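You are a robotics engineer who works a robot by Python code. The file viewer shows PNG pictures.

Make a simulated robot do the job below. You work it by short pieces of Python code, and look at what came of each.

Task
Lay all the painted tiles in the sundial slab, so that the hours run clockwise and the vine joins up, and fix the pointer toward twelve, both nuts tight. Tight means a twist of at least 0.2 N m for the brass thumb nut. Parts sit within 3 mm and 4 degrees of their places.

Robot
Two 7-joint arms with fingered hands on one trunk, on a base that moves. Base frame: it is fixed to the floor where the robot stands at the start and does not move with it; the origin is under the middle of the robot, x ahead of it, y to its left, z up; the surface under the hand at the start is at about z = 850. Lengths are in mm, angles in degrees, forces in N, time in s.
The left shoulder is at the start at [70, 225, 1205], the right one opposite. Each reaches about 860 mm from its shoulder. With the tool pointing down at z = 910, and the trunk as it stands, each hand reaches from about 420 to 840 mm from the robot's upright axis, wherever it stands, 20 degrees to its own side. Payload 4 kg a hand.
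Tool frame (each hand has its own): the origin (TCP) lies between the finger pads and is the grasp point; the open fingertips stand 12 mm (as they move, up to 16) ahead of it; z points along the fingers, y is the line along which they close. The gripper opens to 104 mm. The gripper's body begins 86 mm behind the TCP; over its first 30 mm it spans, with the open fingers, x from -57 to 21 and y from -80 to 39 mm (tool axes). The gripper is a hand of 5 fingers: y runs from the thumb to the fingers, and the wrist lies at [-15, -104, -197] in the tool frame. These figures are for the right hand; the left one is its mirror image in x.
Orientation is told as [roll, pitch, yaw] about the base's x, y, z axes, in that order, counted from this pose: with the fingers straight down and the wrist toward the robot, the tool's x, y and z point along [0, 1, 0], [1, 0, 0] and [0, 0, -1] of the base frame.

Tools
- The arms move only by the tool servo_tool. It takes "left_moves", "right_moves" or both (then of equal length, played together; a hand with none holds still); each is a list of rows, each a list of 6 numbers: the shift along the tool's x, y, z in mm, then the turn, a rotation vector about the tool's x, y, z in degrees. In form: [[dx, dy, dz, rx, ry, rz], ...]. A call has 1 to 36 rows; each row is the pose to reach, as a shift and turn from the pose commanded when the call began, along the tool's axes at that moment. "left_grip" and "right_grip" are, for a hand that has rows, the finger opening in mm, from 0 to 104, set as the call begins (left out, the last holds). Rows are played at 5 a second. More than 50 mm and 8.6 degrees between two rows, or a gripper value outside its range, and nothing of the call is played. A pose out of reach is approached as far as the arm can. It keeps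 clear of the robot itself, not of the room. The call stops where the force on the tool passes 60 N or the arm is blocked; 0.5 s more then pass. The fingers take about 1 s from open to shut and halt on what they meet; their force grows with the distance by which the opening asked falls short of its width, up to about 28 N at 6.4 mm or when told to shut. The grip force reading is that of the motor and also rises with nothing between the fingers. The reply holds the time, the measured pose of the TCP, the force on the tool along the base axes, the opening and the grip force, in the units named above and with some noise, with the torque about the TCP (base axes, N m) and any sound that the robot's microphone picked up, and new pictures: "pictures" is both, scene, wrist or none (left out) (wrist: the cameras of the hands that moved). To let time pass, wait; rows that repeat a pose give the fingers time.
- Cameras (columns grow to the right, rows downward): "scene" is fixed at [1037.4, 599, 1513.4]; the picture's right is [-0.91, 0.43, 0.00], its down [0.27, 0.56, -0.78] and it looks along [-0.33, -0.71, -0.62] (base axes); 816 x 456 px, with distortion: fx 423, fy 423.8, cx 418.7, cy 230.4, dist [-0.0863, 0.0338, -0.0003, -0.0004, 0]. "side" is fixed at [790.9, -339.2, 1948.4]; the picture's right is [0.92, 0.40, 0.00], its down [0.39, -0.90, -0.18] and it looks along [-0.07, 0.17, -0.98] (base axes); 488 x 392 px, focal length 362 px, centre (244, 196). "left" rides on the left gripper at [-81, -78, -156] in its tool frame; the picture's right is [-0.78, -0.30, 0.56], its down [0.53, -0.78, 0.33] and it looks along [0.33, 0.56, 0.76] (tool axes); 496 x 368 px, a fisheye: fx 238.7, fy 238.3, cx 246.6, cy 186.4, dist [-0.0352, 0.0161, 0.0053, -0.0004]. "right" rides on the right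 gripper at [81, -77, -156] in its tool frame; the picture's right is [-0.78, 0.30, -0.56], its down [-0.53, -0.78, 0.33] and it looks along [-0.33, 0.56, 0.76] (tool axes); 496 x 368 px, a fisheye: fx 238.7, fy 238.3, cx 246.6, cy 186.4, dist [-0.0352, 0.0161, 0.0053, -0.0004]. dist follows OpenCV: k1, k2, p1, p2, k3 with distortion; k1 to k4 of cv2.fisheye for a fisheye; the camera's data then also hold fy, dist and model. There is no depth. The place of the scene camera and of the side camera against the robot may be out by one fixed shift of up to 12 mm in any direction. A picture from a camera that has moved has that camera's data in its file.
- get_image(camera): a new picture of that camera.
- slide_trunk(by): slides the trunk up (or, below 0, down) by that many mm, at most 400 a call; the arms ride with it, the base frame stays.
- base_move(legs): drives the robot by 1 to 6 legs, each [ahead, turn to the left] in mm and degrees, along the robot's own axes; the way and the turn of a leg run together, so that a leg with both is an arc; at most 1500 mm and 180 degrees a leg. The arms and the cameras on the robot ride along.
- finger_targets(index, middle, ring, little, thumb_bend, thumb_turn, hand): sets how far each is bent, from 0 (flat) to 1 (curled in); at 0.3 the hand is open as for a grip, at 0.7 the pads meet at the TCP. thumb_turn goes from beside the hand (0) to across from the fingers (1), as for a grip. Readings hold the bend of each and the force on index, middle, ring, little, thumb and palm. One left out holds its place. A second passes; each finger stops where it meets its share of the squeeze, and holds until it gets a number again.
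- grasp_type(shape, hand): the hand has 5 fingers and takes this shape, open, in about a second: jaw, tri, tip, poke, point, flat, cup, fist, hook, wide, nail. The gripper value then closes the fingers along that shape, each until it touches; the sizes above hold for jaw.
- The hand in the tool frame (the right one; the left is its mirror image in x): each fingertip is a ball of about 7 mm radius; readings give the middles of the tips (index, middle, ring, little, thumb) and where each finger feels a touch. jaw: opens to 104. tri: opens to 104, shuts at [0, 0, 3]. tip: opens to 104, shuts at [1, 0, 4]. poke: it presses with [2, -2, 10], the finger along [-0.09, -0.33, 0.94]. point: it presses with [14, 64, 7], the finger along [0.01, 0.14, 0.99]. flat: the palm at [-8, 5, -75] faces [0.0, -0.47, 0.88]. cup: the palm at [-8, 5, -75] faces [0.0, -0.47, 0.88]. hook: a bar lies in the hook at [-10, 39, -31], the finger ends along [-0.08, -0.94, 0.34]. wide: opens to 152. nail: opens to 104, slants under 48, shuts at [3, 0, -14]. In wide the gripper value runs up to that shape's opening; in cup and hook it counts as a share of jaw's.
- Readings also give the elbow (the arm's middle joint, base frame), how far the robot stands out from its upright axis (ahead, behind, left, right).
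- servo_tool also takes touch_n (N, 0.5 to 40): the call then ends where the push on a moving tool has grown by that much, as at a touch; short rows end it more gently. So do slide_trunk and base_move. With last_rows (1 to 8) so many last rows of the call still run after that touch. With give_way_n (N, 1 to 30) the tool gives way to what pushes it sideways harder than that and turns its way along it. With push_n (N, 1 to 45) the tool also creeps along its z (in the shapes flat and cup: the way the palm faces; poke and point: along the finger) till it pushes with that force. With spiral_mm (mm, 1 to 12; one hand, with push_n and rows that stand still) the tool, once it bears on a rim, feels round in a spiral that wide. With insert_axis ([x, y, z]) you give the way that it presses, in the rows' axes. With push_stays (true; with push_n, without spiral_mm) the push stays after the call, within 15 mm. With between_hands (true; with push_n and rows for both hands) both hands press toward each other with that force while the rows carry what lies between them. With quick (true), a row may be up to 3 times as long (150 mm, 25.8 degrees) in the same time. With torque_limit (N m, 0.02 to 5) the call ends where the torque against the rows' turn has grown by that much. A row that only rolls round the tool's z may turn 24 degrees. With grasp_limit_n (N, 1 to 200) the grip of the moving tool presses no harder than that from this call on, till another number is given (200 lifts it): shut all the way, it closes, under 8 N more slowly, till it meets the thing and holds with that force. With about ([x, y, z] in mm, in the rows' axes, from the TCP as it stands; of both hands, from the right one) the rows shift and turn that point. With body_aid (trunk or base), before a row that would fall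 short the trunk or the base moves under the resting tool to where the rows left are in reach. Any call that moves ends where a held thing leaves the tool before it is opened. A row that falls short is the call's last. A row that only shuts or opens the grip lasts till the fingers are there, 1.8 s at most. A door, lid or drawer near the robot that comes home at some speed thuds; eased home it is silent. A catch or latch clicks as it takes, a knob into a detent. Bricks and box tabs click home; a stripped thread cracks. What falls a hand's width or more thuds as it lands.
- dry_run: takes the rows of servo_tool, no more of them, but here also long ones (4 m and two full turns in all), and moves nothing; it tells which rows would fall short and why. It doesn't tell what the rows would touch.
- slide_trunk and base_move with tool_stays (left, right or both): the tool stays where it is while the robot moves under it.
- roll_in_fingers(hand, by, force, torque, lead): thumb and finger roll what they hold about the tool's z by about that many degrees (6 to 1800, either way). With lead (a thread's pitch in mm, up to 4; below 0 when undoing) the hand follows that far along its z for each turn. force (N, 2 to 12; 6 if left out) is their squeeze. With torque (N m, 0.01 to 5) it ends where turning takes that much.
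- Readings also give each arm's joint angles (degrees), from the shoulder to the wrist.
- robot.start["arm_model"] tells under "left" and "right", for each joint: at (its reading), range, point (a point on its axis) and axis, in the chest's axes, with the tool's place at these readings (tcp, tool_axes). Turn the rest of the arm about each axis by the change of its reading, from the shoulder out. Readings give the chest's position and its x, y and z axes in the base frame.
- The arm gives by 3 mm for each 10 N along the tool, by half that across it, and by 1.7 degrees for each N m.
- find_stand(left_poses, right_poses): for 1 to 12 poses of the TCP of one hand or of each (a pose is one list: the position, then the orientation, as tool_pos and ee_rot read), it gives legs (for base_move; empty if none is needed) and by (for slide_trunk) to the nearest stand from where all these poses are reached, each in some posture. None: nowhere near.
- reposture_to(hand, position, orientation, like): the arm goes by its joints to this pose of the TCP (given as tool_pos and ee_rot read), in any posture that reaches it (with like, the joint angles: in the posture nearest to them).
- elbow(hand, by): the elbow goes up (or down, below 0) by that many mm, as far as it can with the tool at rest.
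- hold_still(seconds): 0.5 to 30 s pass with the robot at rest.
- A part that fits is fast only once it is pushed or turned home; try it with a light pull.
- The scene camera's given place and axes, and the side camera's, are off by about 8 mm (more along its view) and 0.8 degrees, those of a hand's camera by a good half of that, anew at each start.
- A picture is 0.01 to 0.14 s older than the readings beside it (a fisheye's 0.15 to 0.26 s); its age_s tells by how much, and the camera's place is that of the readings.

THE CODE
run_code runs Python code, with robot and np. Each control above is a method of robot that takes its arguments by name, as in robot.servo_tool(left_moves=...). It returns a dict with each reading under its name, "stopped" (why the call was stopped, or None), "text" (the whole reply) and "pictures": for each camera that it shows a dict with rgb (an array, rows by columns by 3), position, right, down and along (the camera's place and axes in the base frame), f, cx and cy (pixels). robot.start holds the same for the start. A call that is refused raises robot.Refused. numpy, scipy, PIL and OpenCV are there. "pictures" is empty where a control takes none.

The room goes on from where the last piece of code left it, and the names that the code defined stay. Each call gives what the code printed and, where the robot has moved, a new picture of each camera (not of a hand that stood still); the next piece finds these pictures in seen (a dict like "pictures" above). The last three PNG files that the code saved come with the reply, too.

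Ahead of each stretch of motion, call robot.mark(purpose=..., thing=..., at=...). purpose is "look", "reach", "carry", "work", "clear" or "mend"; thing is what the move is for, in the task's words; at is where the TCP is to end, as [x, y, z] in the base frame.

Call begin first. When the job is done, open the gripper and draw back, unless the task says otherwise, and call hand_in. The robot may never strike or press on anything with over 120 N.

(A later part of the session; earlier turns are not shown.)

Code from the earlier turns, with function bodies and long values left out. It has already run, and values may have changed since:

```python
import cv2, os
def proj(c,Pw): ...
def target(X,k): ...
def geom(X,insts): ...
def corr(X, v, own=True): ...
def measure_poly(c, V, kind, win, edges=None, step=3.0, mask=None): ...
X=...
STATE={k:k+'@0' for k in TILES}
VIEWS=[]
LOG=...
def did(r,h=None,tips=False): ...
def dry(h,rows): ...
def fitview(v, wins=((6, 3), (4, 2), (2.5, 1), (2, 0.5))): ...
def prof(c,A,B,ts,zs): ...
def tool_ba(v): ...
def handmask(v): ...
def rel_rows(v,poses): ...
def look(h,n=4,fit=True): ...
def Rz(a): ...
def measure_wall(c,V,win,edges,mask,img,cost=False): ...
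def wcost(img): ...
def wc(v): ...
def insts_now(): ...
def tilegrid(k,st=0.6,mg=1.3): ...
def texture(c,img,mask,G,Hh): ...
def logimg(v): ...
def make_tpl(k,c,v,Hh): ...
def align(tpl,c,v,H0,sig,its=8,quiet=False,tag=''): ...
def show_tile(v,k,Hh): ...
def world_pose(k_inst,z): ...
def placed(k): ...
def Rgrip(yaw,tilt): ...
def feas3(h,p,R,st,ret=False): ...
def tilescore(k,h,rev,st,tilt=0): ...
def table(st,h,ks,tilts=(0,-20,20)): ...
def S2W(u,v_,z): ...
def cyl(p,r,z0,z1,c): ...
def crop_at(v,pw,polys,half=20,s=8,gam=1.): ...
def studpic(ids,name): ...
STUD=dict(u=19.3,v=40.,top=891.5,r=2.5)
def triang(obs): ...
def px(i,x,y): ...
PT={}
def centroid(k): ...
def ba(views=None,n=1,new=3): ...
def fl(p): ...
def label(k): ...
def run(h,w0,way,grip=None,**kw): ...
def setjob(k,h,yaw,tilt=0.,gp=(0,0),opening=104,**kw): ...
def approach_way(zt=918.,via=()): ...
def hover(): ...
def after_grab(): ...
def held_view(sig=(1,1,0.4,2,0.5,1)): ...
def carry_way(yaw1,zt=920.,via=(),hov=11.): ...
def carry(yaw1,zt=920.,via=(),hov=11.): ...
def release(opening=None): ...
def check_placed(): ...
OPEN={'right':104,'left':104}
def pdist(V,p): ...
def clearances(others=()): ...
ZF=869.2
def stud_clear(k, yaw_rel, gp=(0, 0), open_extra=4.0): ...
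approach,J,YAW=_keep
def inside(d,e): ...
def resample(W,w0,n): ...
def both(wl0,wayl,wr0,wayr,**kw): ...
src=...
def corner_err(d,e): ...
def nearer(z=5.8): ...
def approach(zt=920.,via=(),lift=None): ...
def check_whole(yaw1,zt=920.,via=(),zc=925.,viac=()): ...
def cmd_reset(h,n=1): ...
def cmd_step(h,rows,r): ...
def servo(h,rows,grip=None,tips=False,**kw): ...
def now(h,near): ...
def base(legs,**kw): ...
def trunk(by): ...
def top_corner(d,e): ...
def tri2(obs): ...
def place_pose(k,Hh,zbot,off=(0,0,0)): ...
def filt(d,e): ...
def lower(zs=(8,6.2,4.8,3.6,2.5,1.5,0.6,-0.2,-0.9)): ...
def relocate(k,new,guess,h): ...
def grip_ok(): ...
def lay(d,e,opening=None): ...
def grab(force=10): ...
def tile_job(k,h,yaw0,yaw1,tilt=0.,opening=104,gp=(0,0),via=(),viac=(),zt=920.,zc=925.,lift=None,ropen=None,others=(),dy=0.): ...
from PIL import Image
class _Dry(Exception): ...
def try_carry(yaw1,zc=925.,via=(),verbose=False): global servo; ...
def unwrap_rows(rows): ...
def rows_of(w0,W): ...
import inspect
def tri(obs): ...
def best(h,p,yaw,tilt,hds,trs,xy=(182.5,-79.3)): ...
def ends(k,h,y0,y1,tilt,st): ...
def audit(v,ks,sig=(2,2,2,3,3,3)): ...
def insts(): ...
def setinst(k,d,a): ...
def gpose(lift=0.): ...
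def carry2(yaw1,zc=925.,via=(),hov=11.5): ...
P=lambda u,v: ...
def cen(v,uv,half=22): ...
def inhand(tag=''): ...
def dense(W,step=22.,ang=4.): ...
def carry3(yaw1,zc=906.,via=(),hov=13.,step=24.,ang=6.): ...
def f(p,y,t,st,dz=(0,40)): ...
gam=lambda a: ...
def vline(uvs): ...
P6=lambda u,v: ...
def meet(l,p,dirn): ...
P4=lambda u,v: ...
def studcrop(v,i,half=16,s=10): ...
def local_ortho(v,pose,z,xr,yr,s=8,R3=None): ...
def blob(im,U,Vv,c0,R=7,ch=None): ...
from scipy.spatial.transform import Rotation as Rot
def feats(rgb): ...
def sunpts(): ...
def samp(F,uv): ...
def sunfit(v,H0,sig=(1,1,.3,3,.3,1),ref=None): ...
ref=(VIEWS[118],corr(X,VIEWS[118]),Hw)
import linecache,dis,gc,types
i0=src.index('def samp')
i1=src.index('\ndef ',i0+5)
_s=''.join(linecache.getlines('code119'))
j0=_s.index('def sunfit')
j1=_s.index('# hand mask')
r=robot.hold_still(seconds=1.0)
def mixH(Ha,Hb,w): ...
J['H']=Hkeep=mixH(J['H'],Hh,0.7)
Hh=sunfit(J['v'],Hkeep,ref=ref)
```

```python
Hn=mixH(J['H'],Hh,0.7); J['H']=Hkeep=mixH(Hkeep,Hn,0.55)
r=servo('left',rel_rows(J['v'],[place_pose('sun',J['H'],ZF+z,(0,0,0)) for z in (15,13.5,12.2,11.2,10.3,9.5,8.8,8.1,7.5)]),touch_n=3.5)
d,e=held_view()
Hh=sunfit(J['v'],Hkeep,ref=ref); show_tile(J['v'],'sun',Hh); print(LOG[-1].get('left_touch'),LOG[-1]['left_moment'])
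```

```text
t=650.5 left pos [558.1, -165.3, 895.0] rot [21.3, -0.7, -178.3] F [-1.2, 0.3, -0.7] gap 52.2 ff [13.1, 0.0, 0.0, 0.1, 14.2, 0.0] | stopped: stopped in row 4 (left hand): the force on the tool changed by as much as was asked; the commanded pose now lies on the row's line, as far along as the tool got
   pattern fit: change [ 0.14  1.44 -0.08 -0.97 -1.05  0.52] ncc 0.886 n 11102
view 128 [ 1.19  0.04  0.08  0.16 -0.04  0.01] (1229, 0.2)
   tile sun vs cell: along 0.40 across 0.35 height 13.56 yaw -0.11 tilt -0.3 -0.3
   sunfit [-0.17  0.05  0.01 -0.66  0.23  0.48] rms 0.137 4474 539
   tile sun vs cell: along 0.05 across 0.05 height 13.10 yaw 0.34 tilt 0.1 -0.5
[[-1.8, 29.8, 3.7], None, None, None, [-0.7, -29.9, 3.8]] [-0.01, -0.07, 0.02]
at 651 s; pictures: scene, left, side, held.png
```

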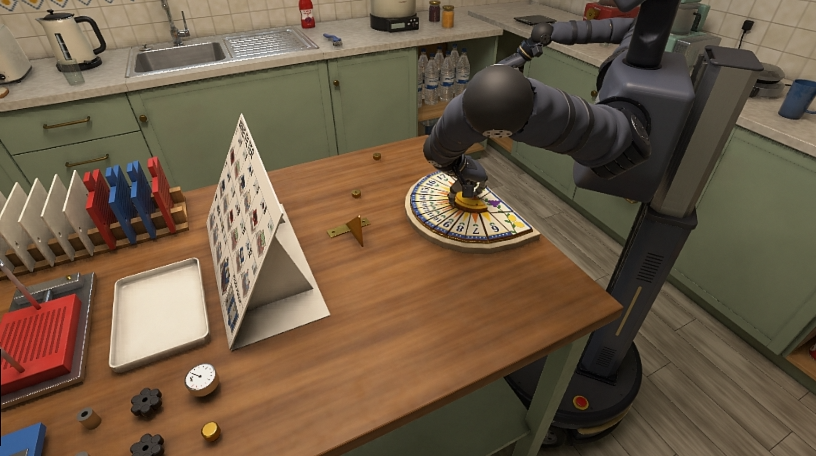

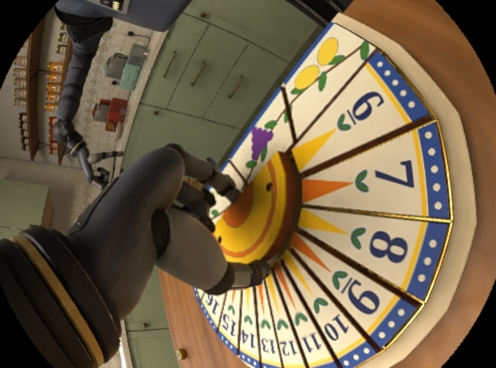

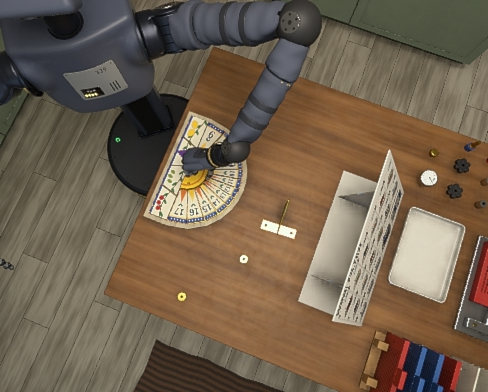

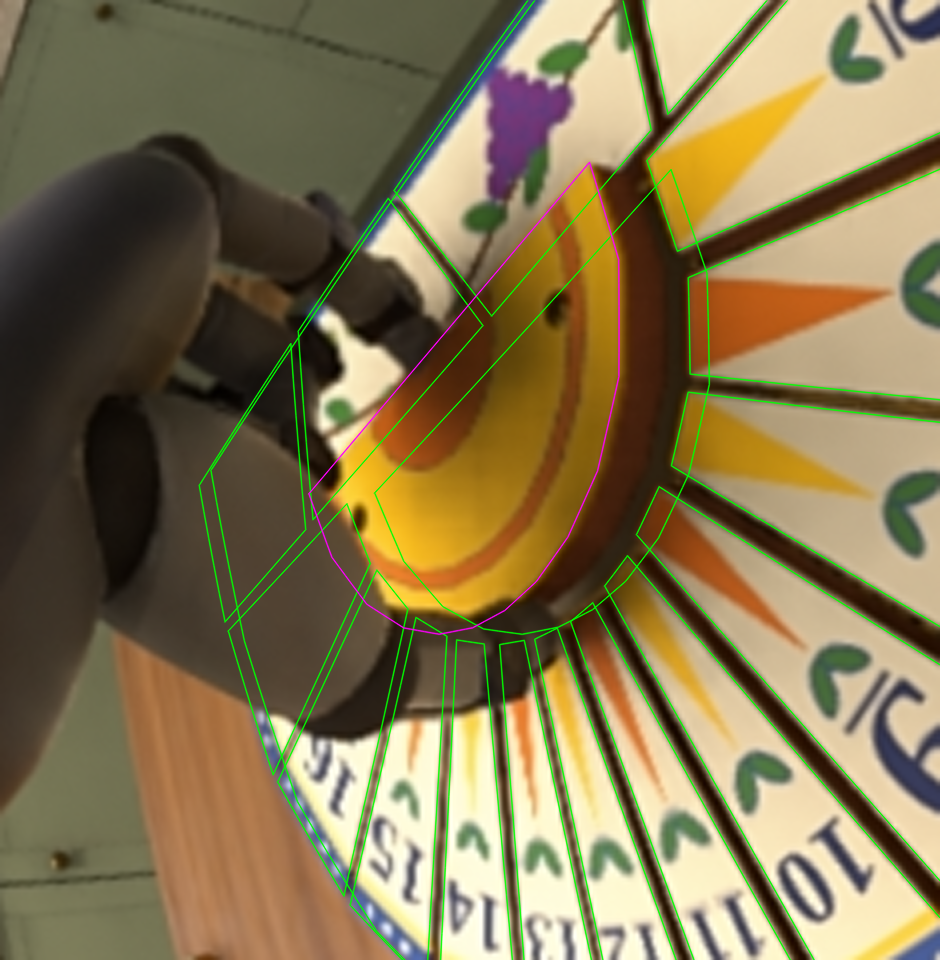

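```python
h='left'; w0=now(h,YAW[h]); r=servo(h,rows_of(w0,np.array([w0+[0,0,-z,0,0,0] for z in (1.2,2.4,3.3)])))
assert abs(r['left_ft_force'][2])<8
robot.mark(purpose='clear',thing='sun tile',at=fl(w0[:3]+[0,0,-3.3]))
r=servo(h,[[0,0,0,0,0,0]]*3,grip=68); OPEN[h]=68
print([l for l in r['text'].split('\n') if 'sound' in l.lower()])
check_placed()
v=VIEWS[-1]; pt,Rt=tool_ba(v); b=target(X,'sun'); H0=(Rt.T@(np.r_[b[:2],ZF+10]-pt),Rt.T@Rz(b[2])); Hh=sunfit(v,H0,sig=(2,2,4,4,4,2),ref=ref); show_tile(v,'sun',Hh)
```

```text
t=654.1 left pos [557.8, -165.3, 894.6] rot [21.4, -0.5, -178.2] F [0.4, 0.9, 4.7] gap 52.2 ff [14.3, 0.0, 0.0, 0.0, 17.3, 0.1] | stopped: None
t=656.9 left pos [557.9, -165.4, 894.7] rot [21.3, -0.6, -178.3] F [-0.4, 0.1, 0.3] gap 68.7 ff [0.0, 0.1, 0.0, 0.0, 0.0, 0.0] | stopped: None
[]
view 129 [ 1.06 -0.19 -0.02  0.13  0.    0.03] (1166, 0.19)
   pattern fit: change [ 1.17  1.53  2.02  0.59 -0.04 -0.86] ncc 0.515 n 13610
   tile sun vs cell: along 1.17 across 1.53 height 2.02 yaw -0.86 tilt -0.0 0.6
   sunfit [ 1.06  1.46  1.94  0.37  0.67 -1.33] rms 0.274 5358 623
   tile sun vs cell: along 1.06 across 1.46 height 1.94 yaw -1.33 tilt 0.7 0.4
at 658 s; pictures: scene, left, side, placed.png
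```

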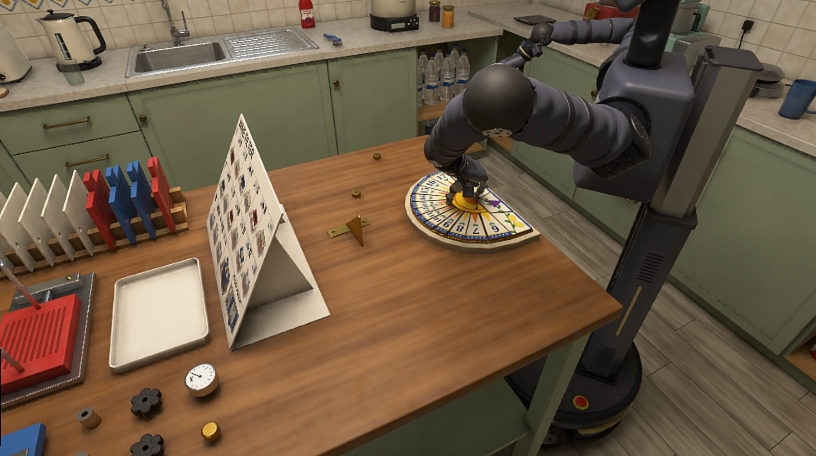

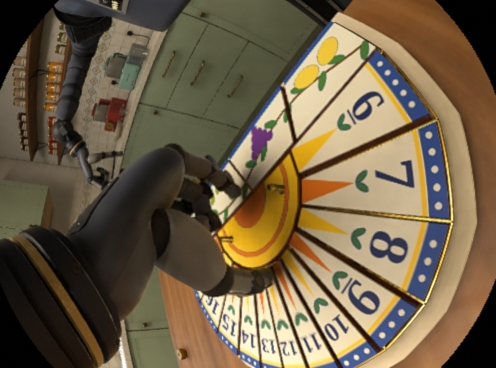

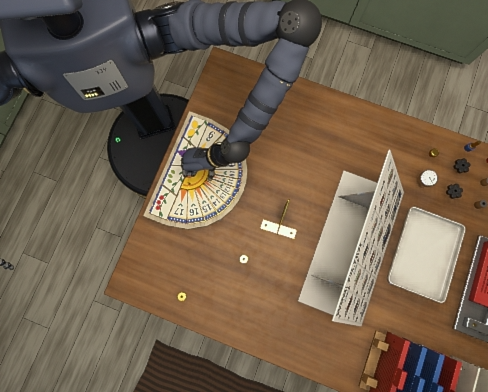

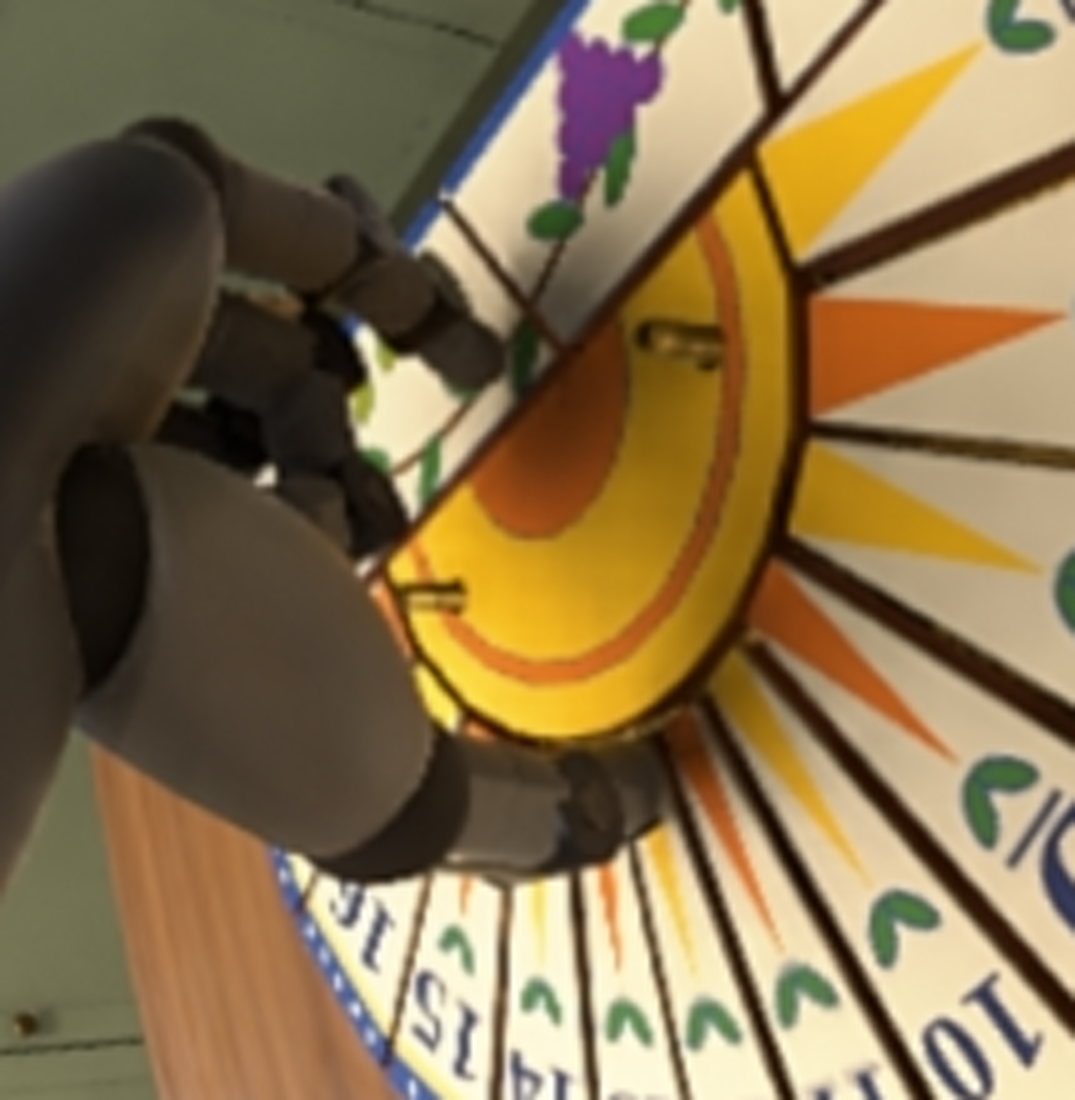

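```python
setinst('sun',(0,0),0); print(STATE['sun'])
def drawcirc(im,c,p,r,box,s,col):
    th=np.linspace(0,2*np.pi,40); q=proj(c,np.c_[p[0]+r*np.cos(th),p[1]+r*np.sin(th),np.full(40,p[2])]); cv2.polylines(im,[((q-box[:2]+.5)*s*16).round().astype(np.int32)],True,col,1,cv2.LINE_AA,4)
def drawpoly(im,c,Pw,box,s,col,closed=True):
    Pw=np.array(Pw,float); Q=np.vstack([np.linspace(Pw[i],Pw[(i+1)%len(Pw)],8) for i in range(len(Pw)-(0 if closed else 1))]); q=proj(c,Q); cv2.polylines(im,[((q-box[:2]+.5)*s*16).round().astype(np.int32)],False,col,1,cv2.LINE_AA,4)
def cropim(v,box,s,g=1.):
    a_=np.clip(v['rgb'],0,255); a_=(255*(a_/255.)**g).astype(np.uint8)
    return np.array(Image.fromarray(a_).crop(tuple(int(x) for x in box)).resize((int((box[2]-box[0])*s),int((box[3]-box[1])*s)),Image.BICUBIC))
v=look('left'); c=corr(X,v); box=np.array([205,140,325,290]); s=8; im=cropim(v,box,s,0.8)
Gm=geom(X,[STATE[k] for k in STATE])
for k,Vv in Gm.items(): drawpoly(im,c,Vv,box,s,(0,255,0) if 'sun' not in k else (255,0,255))
for sg in (1,-1):
    p=S2W(STUD['u'],sg*40,0); drawcirc(im,c,(p[0],p[1],879.2),3.4,box,s,(0,255,255)); drawcirc(im,c,(p[0],p[1],STUD['top']),2.8,box,s,(0,255,255))
Image.fromarray(im).save('/tmp/ov.png')
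```

```text
sun@1
view 130 [ 1.04 -0.17 -0.02  0.12 -0.01  0.02] (1317, 0.19)
at 660 s; pictures: ov.png
```

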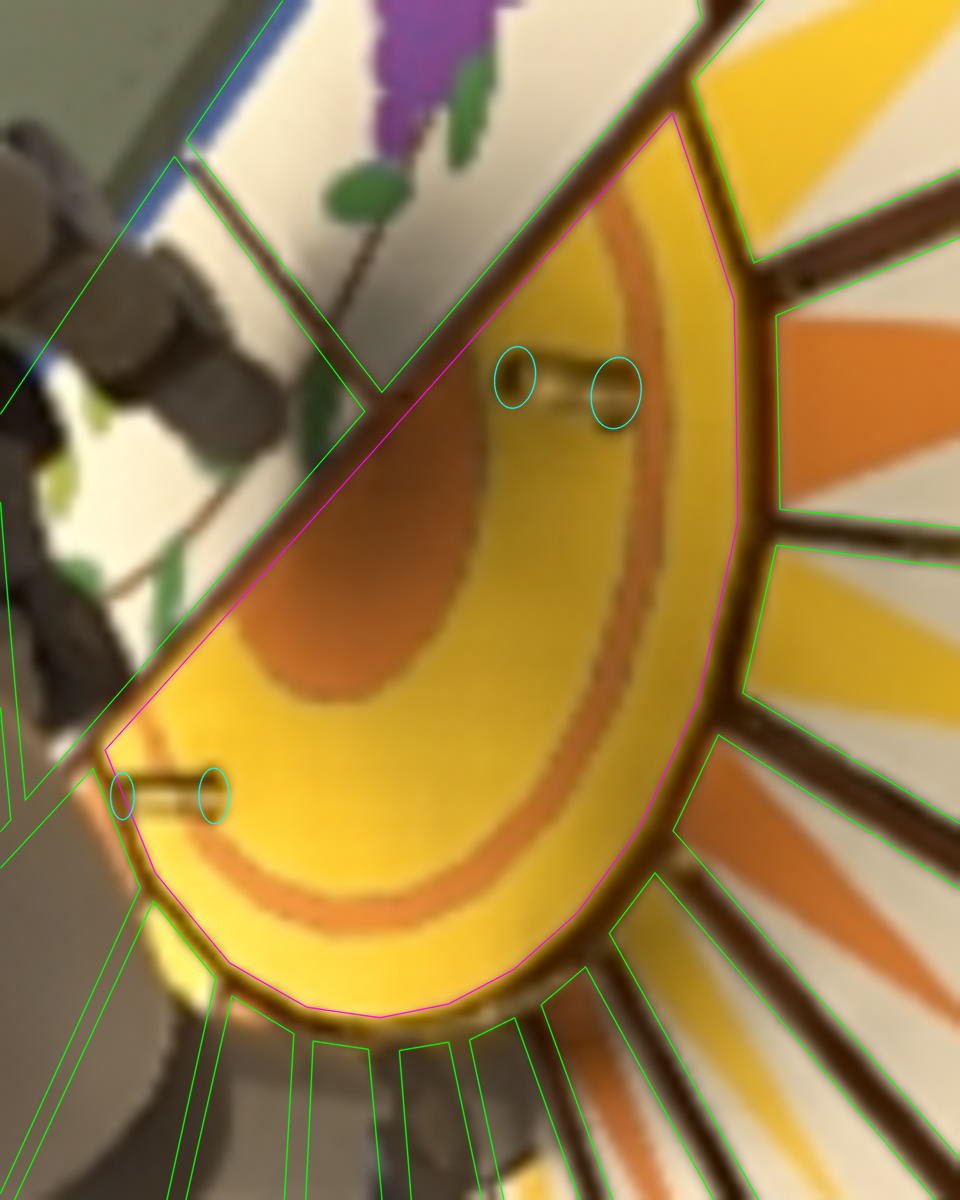

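```python
print(PT)
pc=np.array([845,-195,875.]); cand=[]
for v in VIEWS:
    if v['cam'] in('left','right'):
        c=corr(X,v); dv=pc-np.array(c['position']); uv=proj(c,pc[None])[0]
        if 25<uv[0]<470 and 25<uv[1]<345 and dv@np.array(c['along'])>0 and np.hypot(uv[0]-246,uv[1]-186)<235:
            hm=handmask(v) if 'hmask' not in v else v['hmask']
            cand.append((round(float(np.linalg.norm(dv))),v['id'],uv.round().tolist(),round(float(np.degrees(np.arctan2(-dv[1],-dv[0])))),bool(hm[int(uv[1]),int(uv[0])])))
print(sorted(cand)[:40])
```

```text
{'apex': array([ 839.7631763 , -142.44333041,  934.95835653]), 'toe': array([ 838.60684129, -141.34013037,  849.09214804]), 'heel': array([ 850.1191439 , -236.05145071,  850.82485265]), 'h1': array([ 807.79517302, -223.81926465,  852.71300792]), 'h2': array([ 887.22728892, -216.43789255,  853.80368671])}
[(168, 79, [435.0, 125.0], 136, False), (173, 55, [335.0, 129.0], 165, False), (185, 78, [432.0, 140.0], 136, False), (187, 54, [342.0, 142.0], 164, False), (232, 89, [147.0, 262.0], -97, True), (244, 88, [159.0, 267.0], -96, True), (258, 64, [155.0, 233.0], 151, True), (266, 61, [153.0, 224.0], 147, True), (273, 63, [166.0, 238.0], 151, True), (275, 60, [166.0, 227.0], 147, True), (276, 100, [190.0, 340.0], 179, False), (282, 52, [406.0, 26.0], -179, False), (282, 53, [406.0, 26.0], -179, False), (288, 51, [405.0, 33.0], -178, False), (288, 62, [179.0, 230.0], 148, True), (294, 66, [338.0, 29.0], -174, False), (294, 67, [338.0, 29.0], -174, False), (301, 65, [340.0, 34.0], -174, False), (306, 58, [286.0, 45.0], -171, False), (306, 59, [287.0, 46.0], -171, False), (311, 13, [224.0, 57.0], 160, False), (312, 14, [224.0, 57.0], 159, False), (312, 56, [289.0, 50.0], -171, False), (312, 57, [289.0, 51.0], -172, False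), (317, 12, [218.0, 61.0], 160, False), (351, 71, [182.0, 119.0], -169, False), (351, 72, [182.0, 119.0], -169, False), (356, 70, [186.0, 123.0], -169, False), (405, 34, [111.0, 260.0], -174, True), (406, 32, [115.0, 260.0], -174, True), (406, 35, [111.0, 260.0], -174, True), (407, 33, [114.0, 259.0], -174, True), (416, 113, [89.0, 313.0], -177, True), (416, 114, [89.0, 313.0], -177, True), (417, 106, [107.0, 314.0], 142, True), (417, 107, [107.0, 314.0], 142, True), (423, 105, [114.0, 315.0], 142, True), (424, 112, [98.0, 312.0], -178, True), (437, 115, [112.0, 316.0], -177, True), (444, 117, [169.0, 130.0], 151, False)]
at 660 s; pictures: none, as the robot has not moved
```

```python
PM=dict(x=847.5,y=-220.1,a=95.6,L=107.,W=28.,u0=0.,T=3.5,hu=-15.,tu=79.,H=86.,tf=3.,hh=3.5,zt=849.3)
def ptr_local(M):
    pl=np.array([[M['u0']+su*M['W']/2,sv*M['L']/2,M['T']] for su,sv in ((1,1),(1,-1),(-1,-1),(-1,1))])
    fin=lambda s:np.array([[M['hu'],s*M['tf']/2,M['hh']],[M['tu'],s*M['tf']/2,M['H']],[M['tu'],s*M['tf']/2,0],[M['hu'],s*M['tf']/2,0]])
    return pl,fin(1),fin(-1),np.array([[0,40,M['T']],[0,-40,M['T']]])
def ptr_pose(M): return np.array([M['x'],M['y'],M['zt']]),Rz(M['a'])
def ptr_draw(im,c,M,Hh,box,s):
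    pl,f1,f2,ho=ptr_local(M); w=lambda P:P@Hh[1].T+Hh[0]
    drawpoly(im,c,w(pl),box,s,(0,255,0)); drawpoly(im,c,w(pl*[1,1,0]),box,s,(0,140,0)); drawpoly(im,c,w(f1),box,s,(255,0,255)); drawpoly(im,c,w(f2),box,s,(0,200,255))
    th=np.linspace(0,2*np.pi,20)
    for p in ho: drawpoly(im,c,w(p+3.4*np.c_[np.cos(th),np.sin(th),0*th]),box,s,(0,255,255))
def ptr_crop(v,M,size=640,draw=True,Hh=None,c=None):
    c=c or corr(X,v); Hh=Hh or ptr_pose(M); pl,f1,f2,ho=ptr_local(M); uv=proj(c,np.vstack([pl,f1])@Hh[1].T+Hh[0]); m=(uv.max(0)+uv.min(0))/2; half=int((uv.max(0)-uv.min(0)).max()/2+8)
    box=np.r_[m.astype(int)-half,m.astype(int)+half]; s=size/(2*half); im=cropim(v,box,s,0.8); im=cv2.resize(im,(size,size))
    if draw: ptr_draw(im,c,M,Hh,box,s)
    cv2.putText(im,'%d box %d,%d s %.2f'%(v['id'],box[0],box[1],s),(5,18),0,0.55,(255,255,255),1); return im
ids=(55,78,100,72,58,13)
Image.fromarray(np.vstack([np.hstack([ptr_crop(VIEWS[j],PM,620) for j in ids[k:k+3]]) for k in (0,3)])).save('/tmp/p.png')
```

```text
at 660 s; pictures: p.png
```

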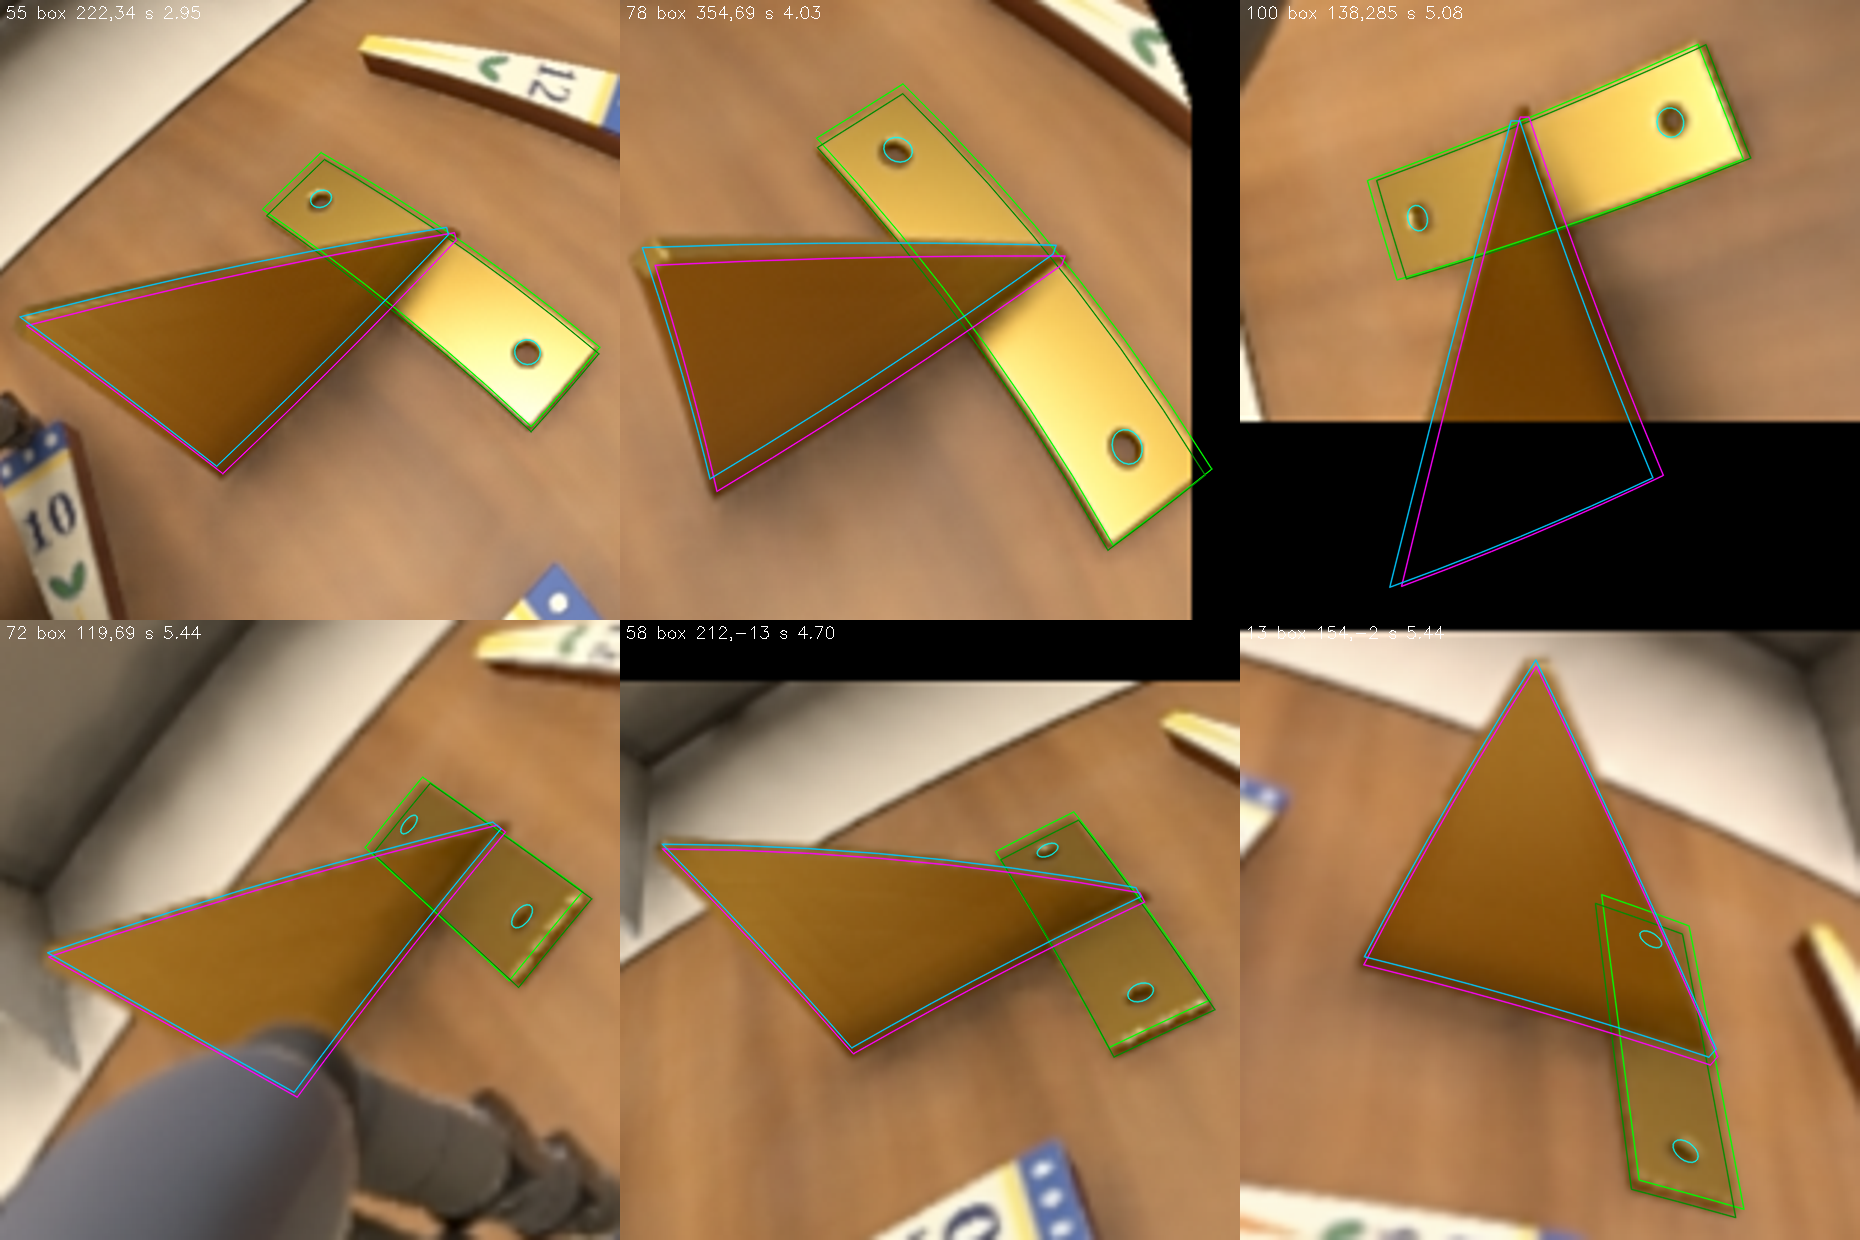

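```python
BX={55:(222,34,2.95,0,0),78:(354,69,4.03,620,0),100:(138,285,5.08,1240,0),72:(119,69,5.44,0,620),58:(212,-13,4.70,620,620),13:(154,-2,5.44,1240,620)}
PM.update(hu=-17.,hh=1.5,tu=80.,tf=4.,T=3.,L=108.)
def finpt(M,u,v,z): t,R=ptr_pose(M); return t+R@np.array([u,v,z])
st0=(190.2,6.2,-48.9)
for tr in (-70,0,50,100,130):
    st=(*st0,tr); o=[]
    for t in (15,25,35):
        o.append((t,f(finpt(PM,36,0,30),5.6,t,st),f(S2W(20+36,0,909),-88,t,st)))
    print(tr,o,'nuts',[f((788,-342,860),y,0,st) for y in (-20,-70,-150)],[f((665,-512,860),y,0,st) for y in (-20,-70,-110)],'studL',[f((544,-123,895),q,0,st,(0,20)) for q in (20,0,-30,-90,-180)],'studR',[f((547,-203,895),q,0,st,(0,20)) for q in (-200,-180,-140,-90)])
```

```text
-70 [(15, 24, -5), (25, 18, -9), (35, 14, -11)] nuts [38, 58, 24] [-40, 37, 33] studL [-6, -4, -13, -8, 21] studR [31, 35, 21, 4]
0 [(15, 27, -3), (25, 20, -6), (35, 18, -7)] nuts [43, 61, -99] [-50, 35, 30] studL [-1, -1, -8, -4, 24] studR [35, 37, 23, 7]
50 [(15, 28, 0), (25, 23, -2), (35, 22, -2)] nuts [47, 64, -99] [-50, 32, -40] studL [3, 4, -3, 1, 27] studR [38, 40, 27, 11]
100 [(15, 29, 6), (25, 27, 4), (35, 23, 4)] nuts [47, 60, -99] [-50, 28, -99] studL [2, 8, 4, 7, 32] studR [40, 45, 32, 16]
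130 [(15, 32, 9), (25, 29, 8), (35, 24, 8)] nuts [50, 58, -99] [-99, -40, -99] studL [1, 13, 8, 12, 36] studR [42, 47, 35, 20]
at 660 s; pictures: none, as the robot has not moved
```

```python
def fh(h,p,y,t,st,dz=(0,40)): return round(float(min(feas3(h,(p[0],p[1],p[2]+z),Rgrip(y,t),st) for z in dz)))
for hd in (-49,-35,-20,-5):
  for tr in (40,100):
    st=(190.2,6.2,hd,tr)
    print(hd,tr,'ptr',fh('left',finpt(PM,36,0,30),5.6,25,st),fh('left',S2W(56,0,909),-88,25,st),
      '| L nut1',[fh('left',(788,-342,860),y,0,st) for y in (-30,-60)],'studL',[fh('left',(544,-123,895),q,0,st,(0,20)) for q in (20,0,-30)],
      '| R nut1',fh('right',(788,-342,860),10,0,st),'nut2',fh('right',(665,-512,860),0,0,st),'studR',[fh('right',(547,-203,895),q,0,st,(0,20)) for q in (30,0,-30)],'studL',[fh('right',(544,-123,895),q,0,st,(0,20)) for q in (200,180,150)])
```

```text
-49 40 ptr 23 -3 | L nut1 [48, 62] studL [2, 3, -4] | R nut1 -99 nut2 -40 studR [36, 33, -40] studL [-50, -50, -50]
-49 100 ptr 27 4 | L nut1 [54, 60] studL [2, 8, 4] | R nut1 -99 nut2 -99 studR [36, 34, -40] studL [-50, -50, -50]
-35 40 ptr 26 7 | L nut1 [36, 41] studL [4, 12, 5] | R nut1 -50 nut2 53 studR [28, 23, 25] studL [-50, -50, -50]
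-35 100 ptr 31 13 | L nut1 [32, 37] studL [5, 14, 12] | R nut1 -50 nut2 48 studR [34, 29, 31] studL [-50, -50, -50]
-20 40 ptr -99 18 | L nut1 [-50, -50] studL [-2, 18, 15] | R nut1 51 nut2 61 studR [16, 12, 14] studL [-40, 23, 35]
-20 100 ptr -99 24 | L nut1 [-99, -99] studL [1, 19, 21] | R nut1 46 nut2 67 studR [22, 18, 20] studL [-40, 19, 35]
-5 40 ptr -99 30 | L nut1 [-99, -99] studL [-50, -50, 25] | R nut1 58 nut2 50 studR [5, 1, 4] studL [26, 30, 38]
-5 100 ptr -99 35 | L nut1 [-99, -99] studL [-50, -40, 31] | R nut1 64 nut2 56 studR [12, 8, 11] studL [28, 30, 41]
at 660 s; pictures: none, as the robot has not moved
```

```python
robot.mark(purpose='clear',thing='sun tile',at=fl(np.array(LOG[-1]['left_tool_pos'])+[0,0,170]))
r=trunk(40)
v=look('left'); c=corr(X,v); box=np.array([235,130,375,310]); s=7; im=cropim(v,box,s,0.8)
Gm=geom(X,[STATE[k] for k in STATE])
for k,Vv in Gm.items(): drawpoly(im,c,Vv,box,s,(0,255,0) if 'sun' not in k else (255,0,255))
Image.fromarray(im).save('/tmp/ov.png'); insts()
o=audit(v,['7','8','9','10','11','12','13'],sig=(2,2,1.5,2,2,2))
```

```text
t=661.5 left pos [557.5, -164.7, 934.4] rot [21.3, -0.6, -178.3] F [-0.6, -0.5, 0.4] gap 68.7 ff [0.1, 0.0, 0.0, 0.1, 0.0, 0.1] | stopped: None
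t=661.5 right pos [170.9, -578.5, 998.4] rot [0.3, 0.1, -33.9] F [0.4, 0.6, -0.5] gap 90.4 ff [0.0, 0.0, 0.0, 0.0, 0.0, 0.0] | stopped: None
view 131 [ 0.99  0.13 -0.09  0.04 -0.   -0.02] (1337, 0.2)
6 [-0.8  0.4] -0.2 | 7 [ 0.7 -0.7] 0.0 | 8 [0.7 0.6] 0.0 | 9 [-0.5  0.1] -0.3 | 10 [ 0.1 -0.1] -0.2 | 11 [ 0.7 -0.3] -0.0 | 12 [ 0.3 -0.3] -0.2 | 13 [-0.3  0.5] -0.3 | 14 [-0.5  0. ] 0.6 | 15 [-0.4 -0.5] -0.4 | 16 [-0.8 -0.4] -0.4 | 17 [-0.   0.2] -0.5 | lemon [0.2 0.2] -0.5 | grape [-0.6 -0.4] 0.3 | olive [-0.6  0.6] -0.0 | cherry [-0.1 -0.7] 0.3 | sun [0. 0.] 0.0 | 
   7pattern fit: change [ 0.55 -0.34 -0.25 -0.15  0.19 -0.08] ncc 0.970 n 7419
   8pattern fit: change [ 0.42  0.41  0.71  1.43 -1.18  0.16] ncc 0.971 n 6152
   9pattern fit: change [-0.73  0.    1.07  1.15 -0.58 -0.06] ncc 0.966 n 4810
   10pattern fit: change [ 0.   -0.6   0.34  0.44 -0.33  0.06] ncc 0.975 n 3955
   11pattern fit: change [ 0.69 -0.45 -0.13  0.36 -0.84  0.56] ncc 0.990 n 3517
   12pattern fit: change [ 0.94 -1.07 -0.38  0.02 -0.71  0.6 ] ncc 0.978 n 3386
   13pattern fit: change [ 0.19 -2.3  -2.01  0.24 -1.26  0.95] ncc 0.959 n 3962
at 662 s; pictures: scene, right, left, side, ov.png
```

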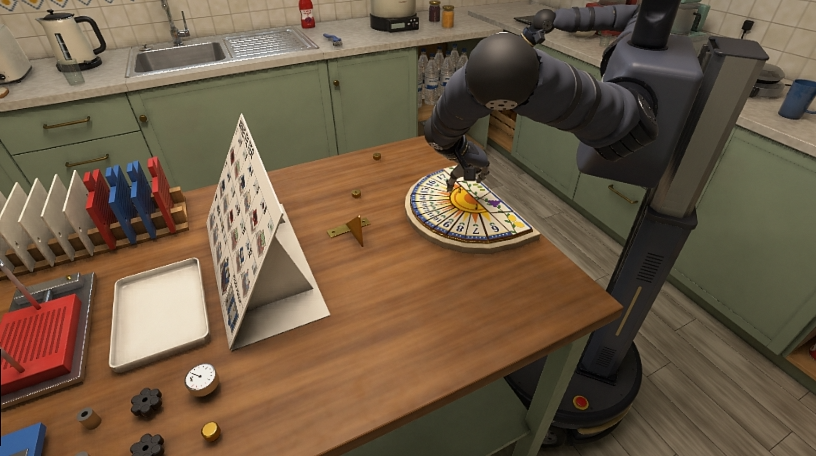

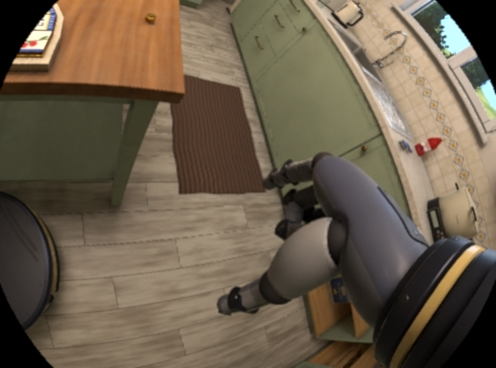

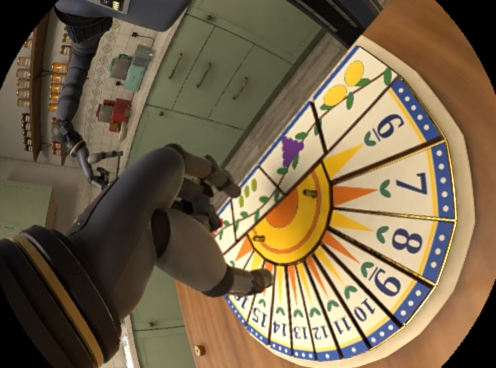

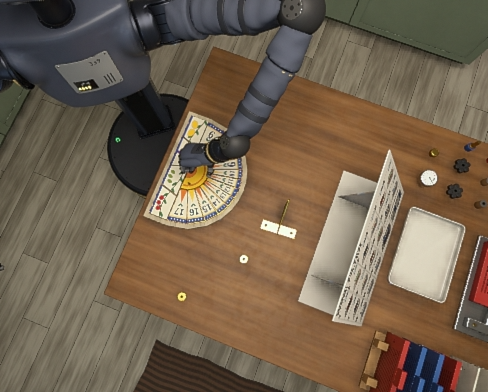

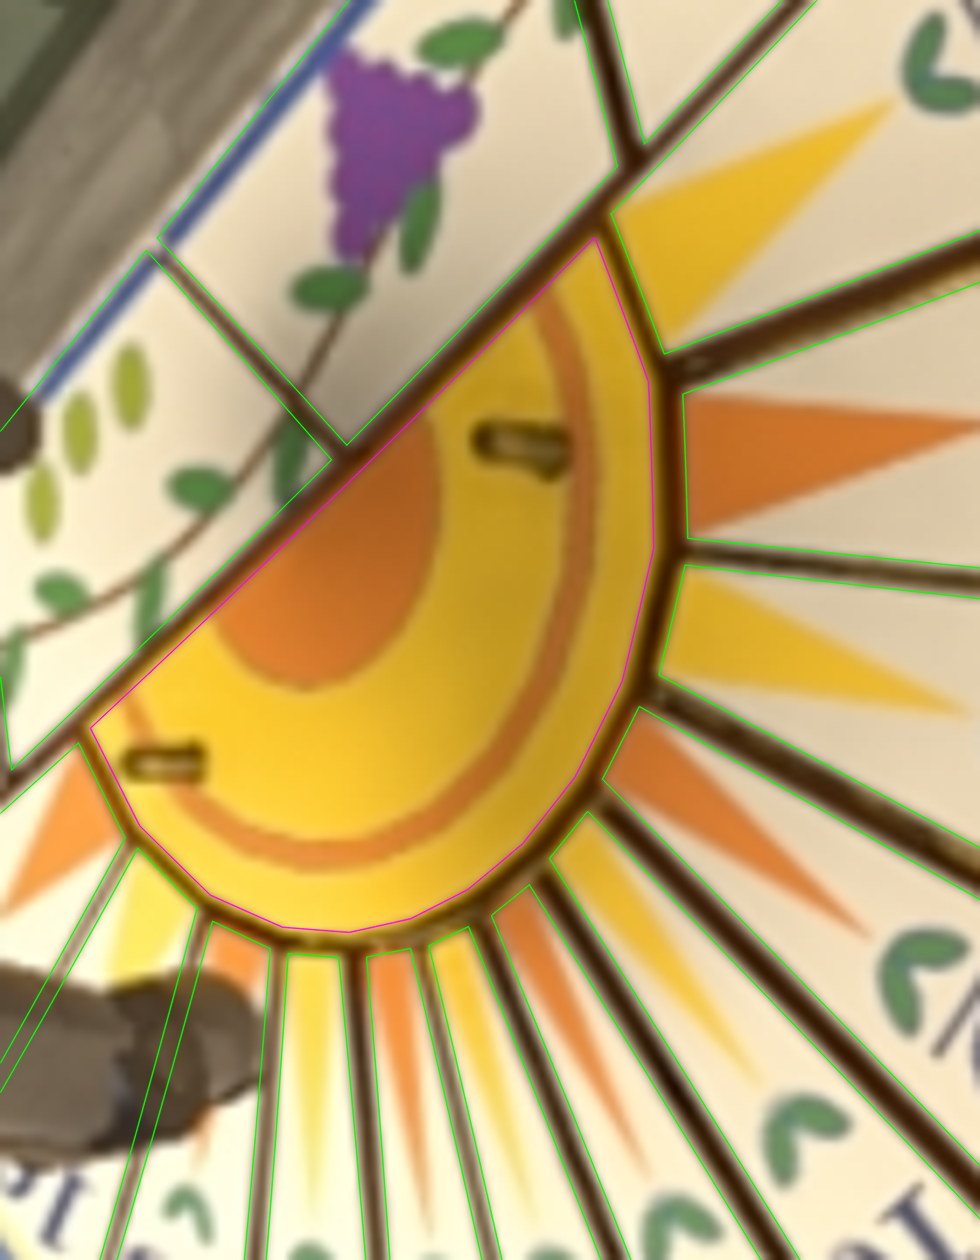

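```python
robot.mark(purpose='reach',thing='pointer',at=fl(finpt(PM,38,0,30)))
r=trunk(130)
r=base([[-10,13.]]); print(r['stopped'],YAW,r['left_joint angles'])
r=did(robot.grasp_type(shape='tri',hand='left'),'left'); print(r['left_fingertips'],r['left_bend'],r['left_finger_gap'])
cmd_reset('left'); print(now('left',YAW['left']))
```

```text
t=664.9 left pos [557.7, -165.2, 1063.0] rot [21.3, -0.6, -178.3] F [-0.1, 0.1, 0.2] gap 68.7 ff [0.0, 0.0, 0.0, 0.0, 0.0, 0.0] | stopped: None
t=664.9 right pos [172.6, -578.2, 1128.0] rot [0.3, 0.1, -33.9] F [0.1, 0.8, -0.2] gap 90.4 ff [0.0, 0.0, 0.1, 0.1, 0.0, 0.0] | stopped: None
t=666.6 left pos [580.9, -69.9, 1064.4] rot [21.5, -0.4, -165.2] F [-0.5, 0.6, 0.2] gap 68.7 ff [0.0, 0.0, 0.1, 0.0, 0.0, 0.1] | stopped: None
t=666.6 right pos [297.8, -560.3, 1128.5] rot [0.1, 0.0, -20.8] F [0.3, 0.1, 0.2] gap 90.4 ff [0.0, 0.1, 0.1, 0.1, 0.1, 0.0] | stopped: None
   base [183.5, 13.1, -35.8] [495.0, 270.0, 549.0, 620.0] [184.2, 16.4, 1308.1]
None {'right': -20.799999999999997, 'left': np.float64(-165.01723280700475)} [-46.2, 131.3, 22.5, 124.7, -20.4, 34.6, 51.8]
t=667.7 left pos [580.7, -70.2, 1064.5] rot [21.5, -0.4, -165.2] F [-0.7, 0.6, 0.2] gap 100.7 ff [0.0, 0.0, 0.0, 0.1, 0.0, 0.0] | stopped: None
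[[-9.1, 55.9, 4.2], [9.2, 53.1, 5.0], [24.8, -7.2, -54.9], [36.2, -8.2, -62.0], [0.0, -59.5, 2.1]] [0.32, 0.35, 0.95, 0.96, 0.33, 0.97] 100.7
[ 580.7  -70.2 1064.5   21.5   -0.4 -165.2]
at 668 s; pictures: scene, right, left, side
```

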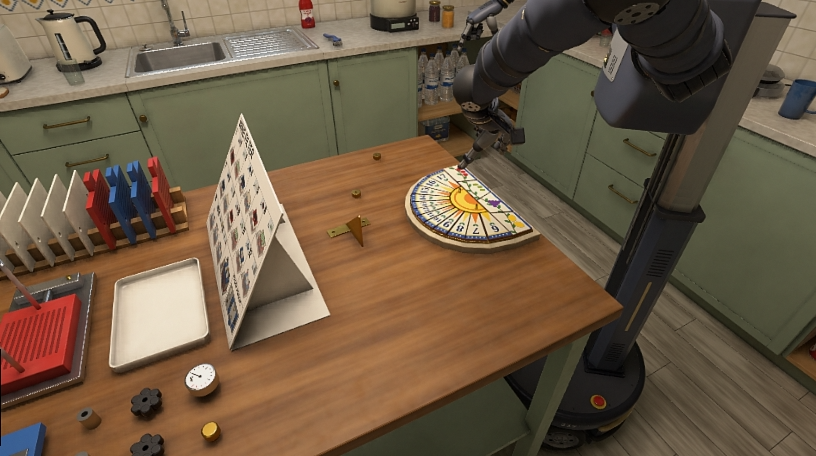

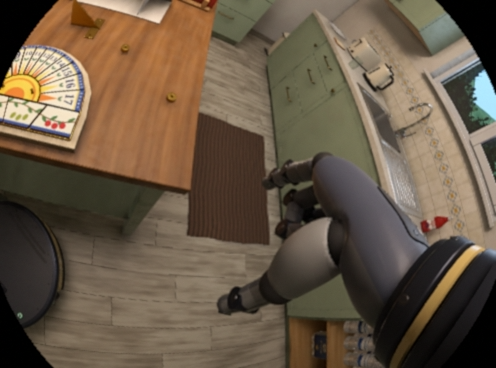

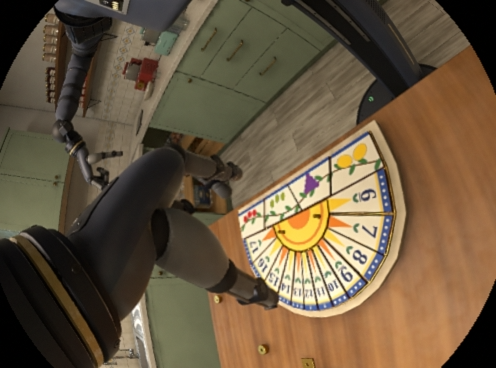

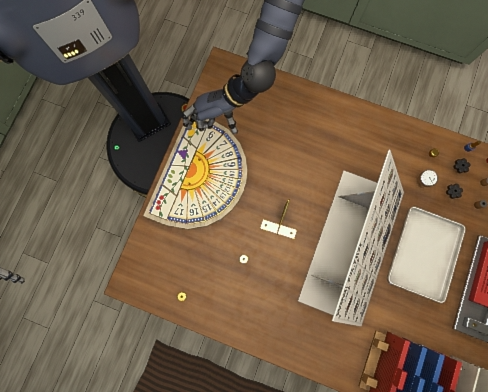

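```python
h='left'; TILT=25.
def ptr_grasp(Hp,uc=34.,zc=27.):
    yaw=np.degrees(np.arctan2(Hp[1][1,0],Hp[1][0,0]))-90; R=Rgrip(yaw,TILT); return Hp[0]+Hp[1]@np.array([uc,0,zc])-R@np.array([0,0,4.]),R,yaw
pg,Rg,yg=ptr_grasp(ptr_pose(PM)); print(pg.round(1),yg,(Rg[:,0]).round(2))
HPT=(np.r_[S2W(STUD['u'],0,0)[:2],879.2],Rz(X['sa'])); pe,Re,ye=ptr_grasp(HPT); print(pe.round(1),ye)
w0=now(h,YAW[h]); g=np.r_[pg,TILT,0,yg]; e=np.r_[pe,TILT,0,ye]
way=[np.r_[(w0[:2]+g[:2])/2+[0,-10],1030,23,0,(w0[5]+yg)/2],g+[0,0,90,0,0,0],g+[0,0,22,0,0,0]]
rest=[g,g+[0,0,50,0,0,0],np.r_[(g[:2]+e[:2])/2,935,TILT,0,(yg+ye)/2],e+[0,0,26,0,0,0],e]
print(dry(h,rows_of(w0,np.array(way+rest)))['text'][:400])
```

```text
[ 844.3 -187.9  879.9] 5.599999999999994 [-0.09  0.9   0.42]
[ 578.3 -162.1  909.8] -87.96085927145415
left hand would fall short: row 2, 3, 4, 5, 6, 7, 8 (row 2: joint 1, 2 at its end (1 is at the shoulder); short by 120.0 mm and 67.0 degrees; another posture of the arm reaches the last pose; with body_aid the robot looks for a place from which the rows are in reach)
left fingertips at the last pose, as now bent (base frame): [[574.0, -217.0, 902.0], [589.0, -220.0, 910.0], [577.0, -155.0, 970.0],
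at 670 s; pictures: scene, side
```

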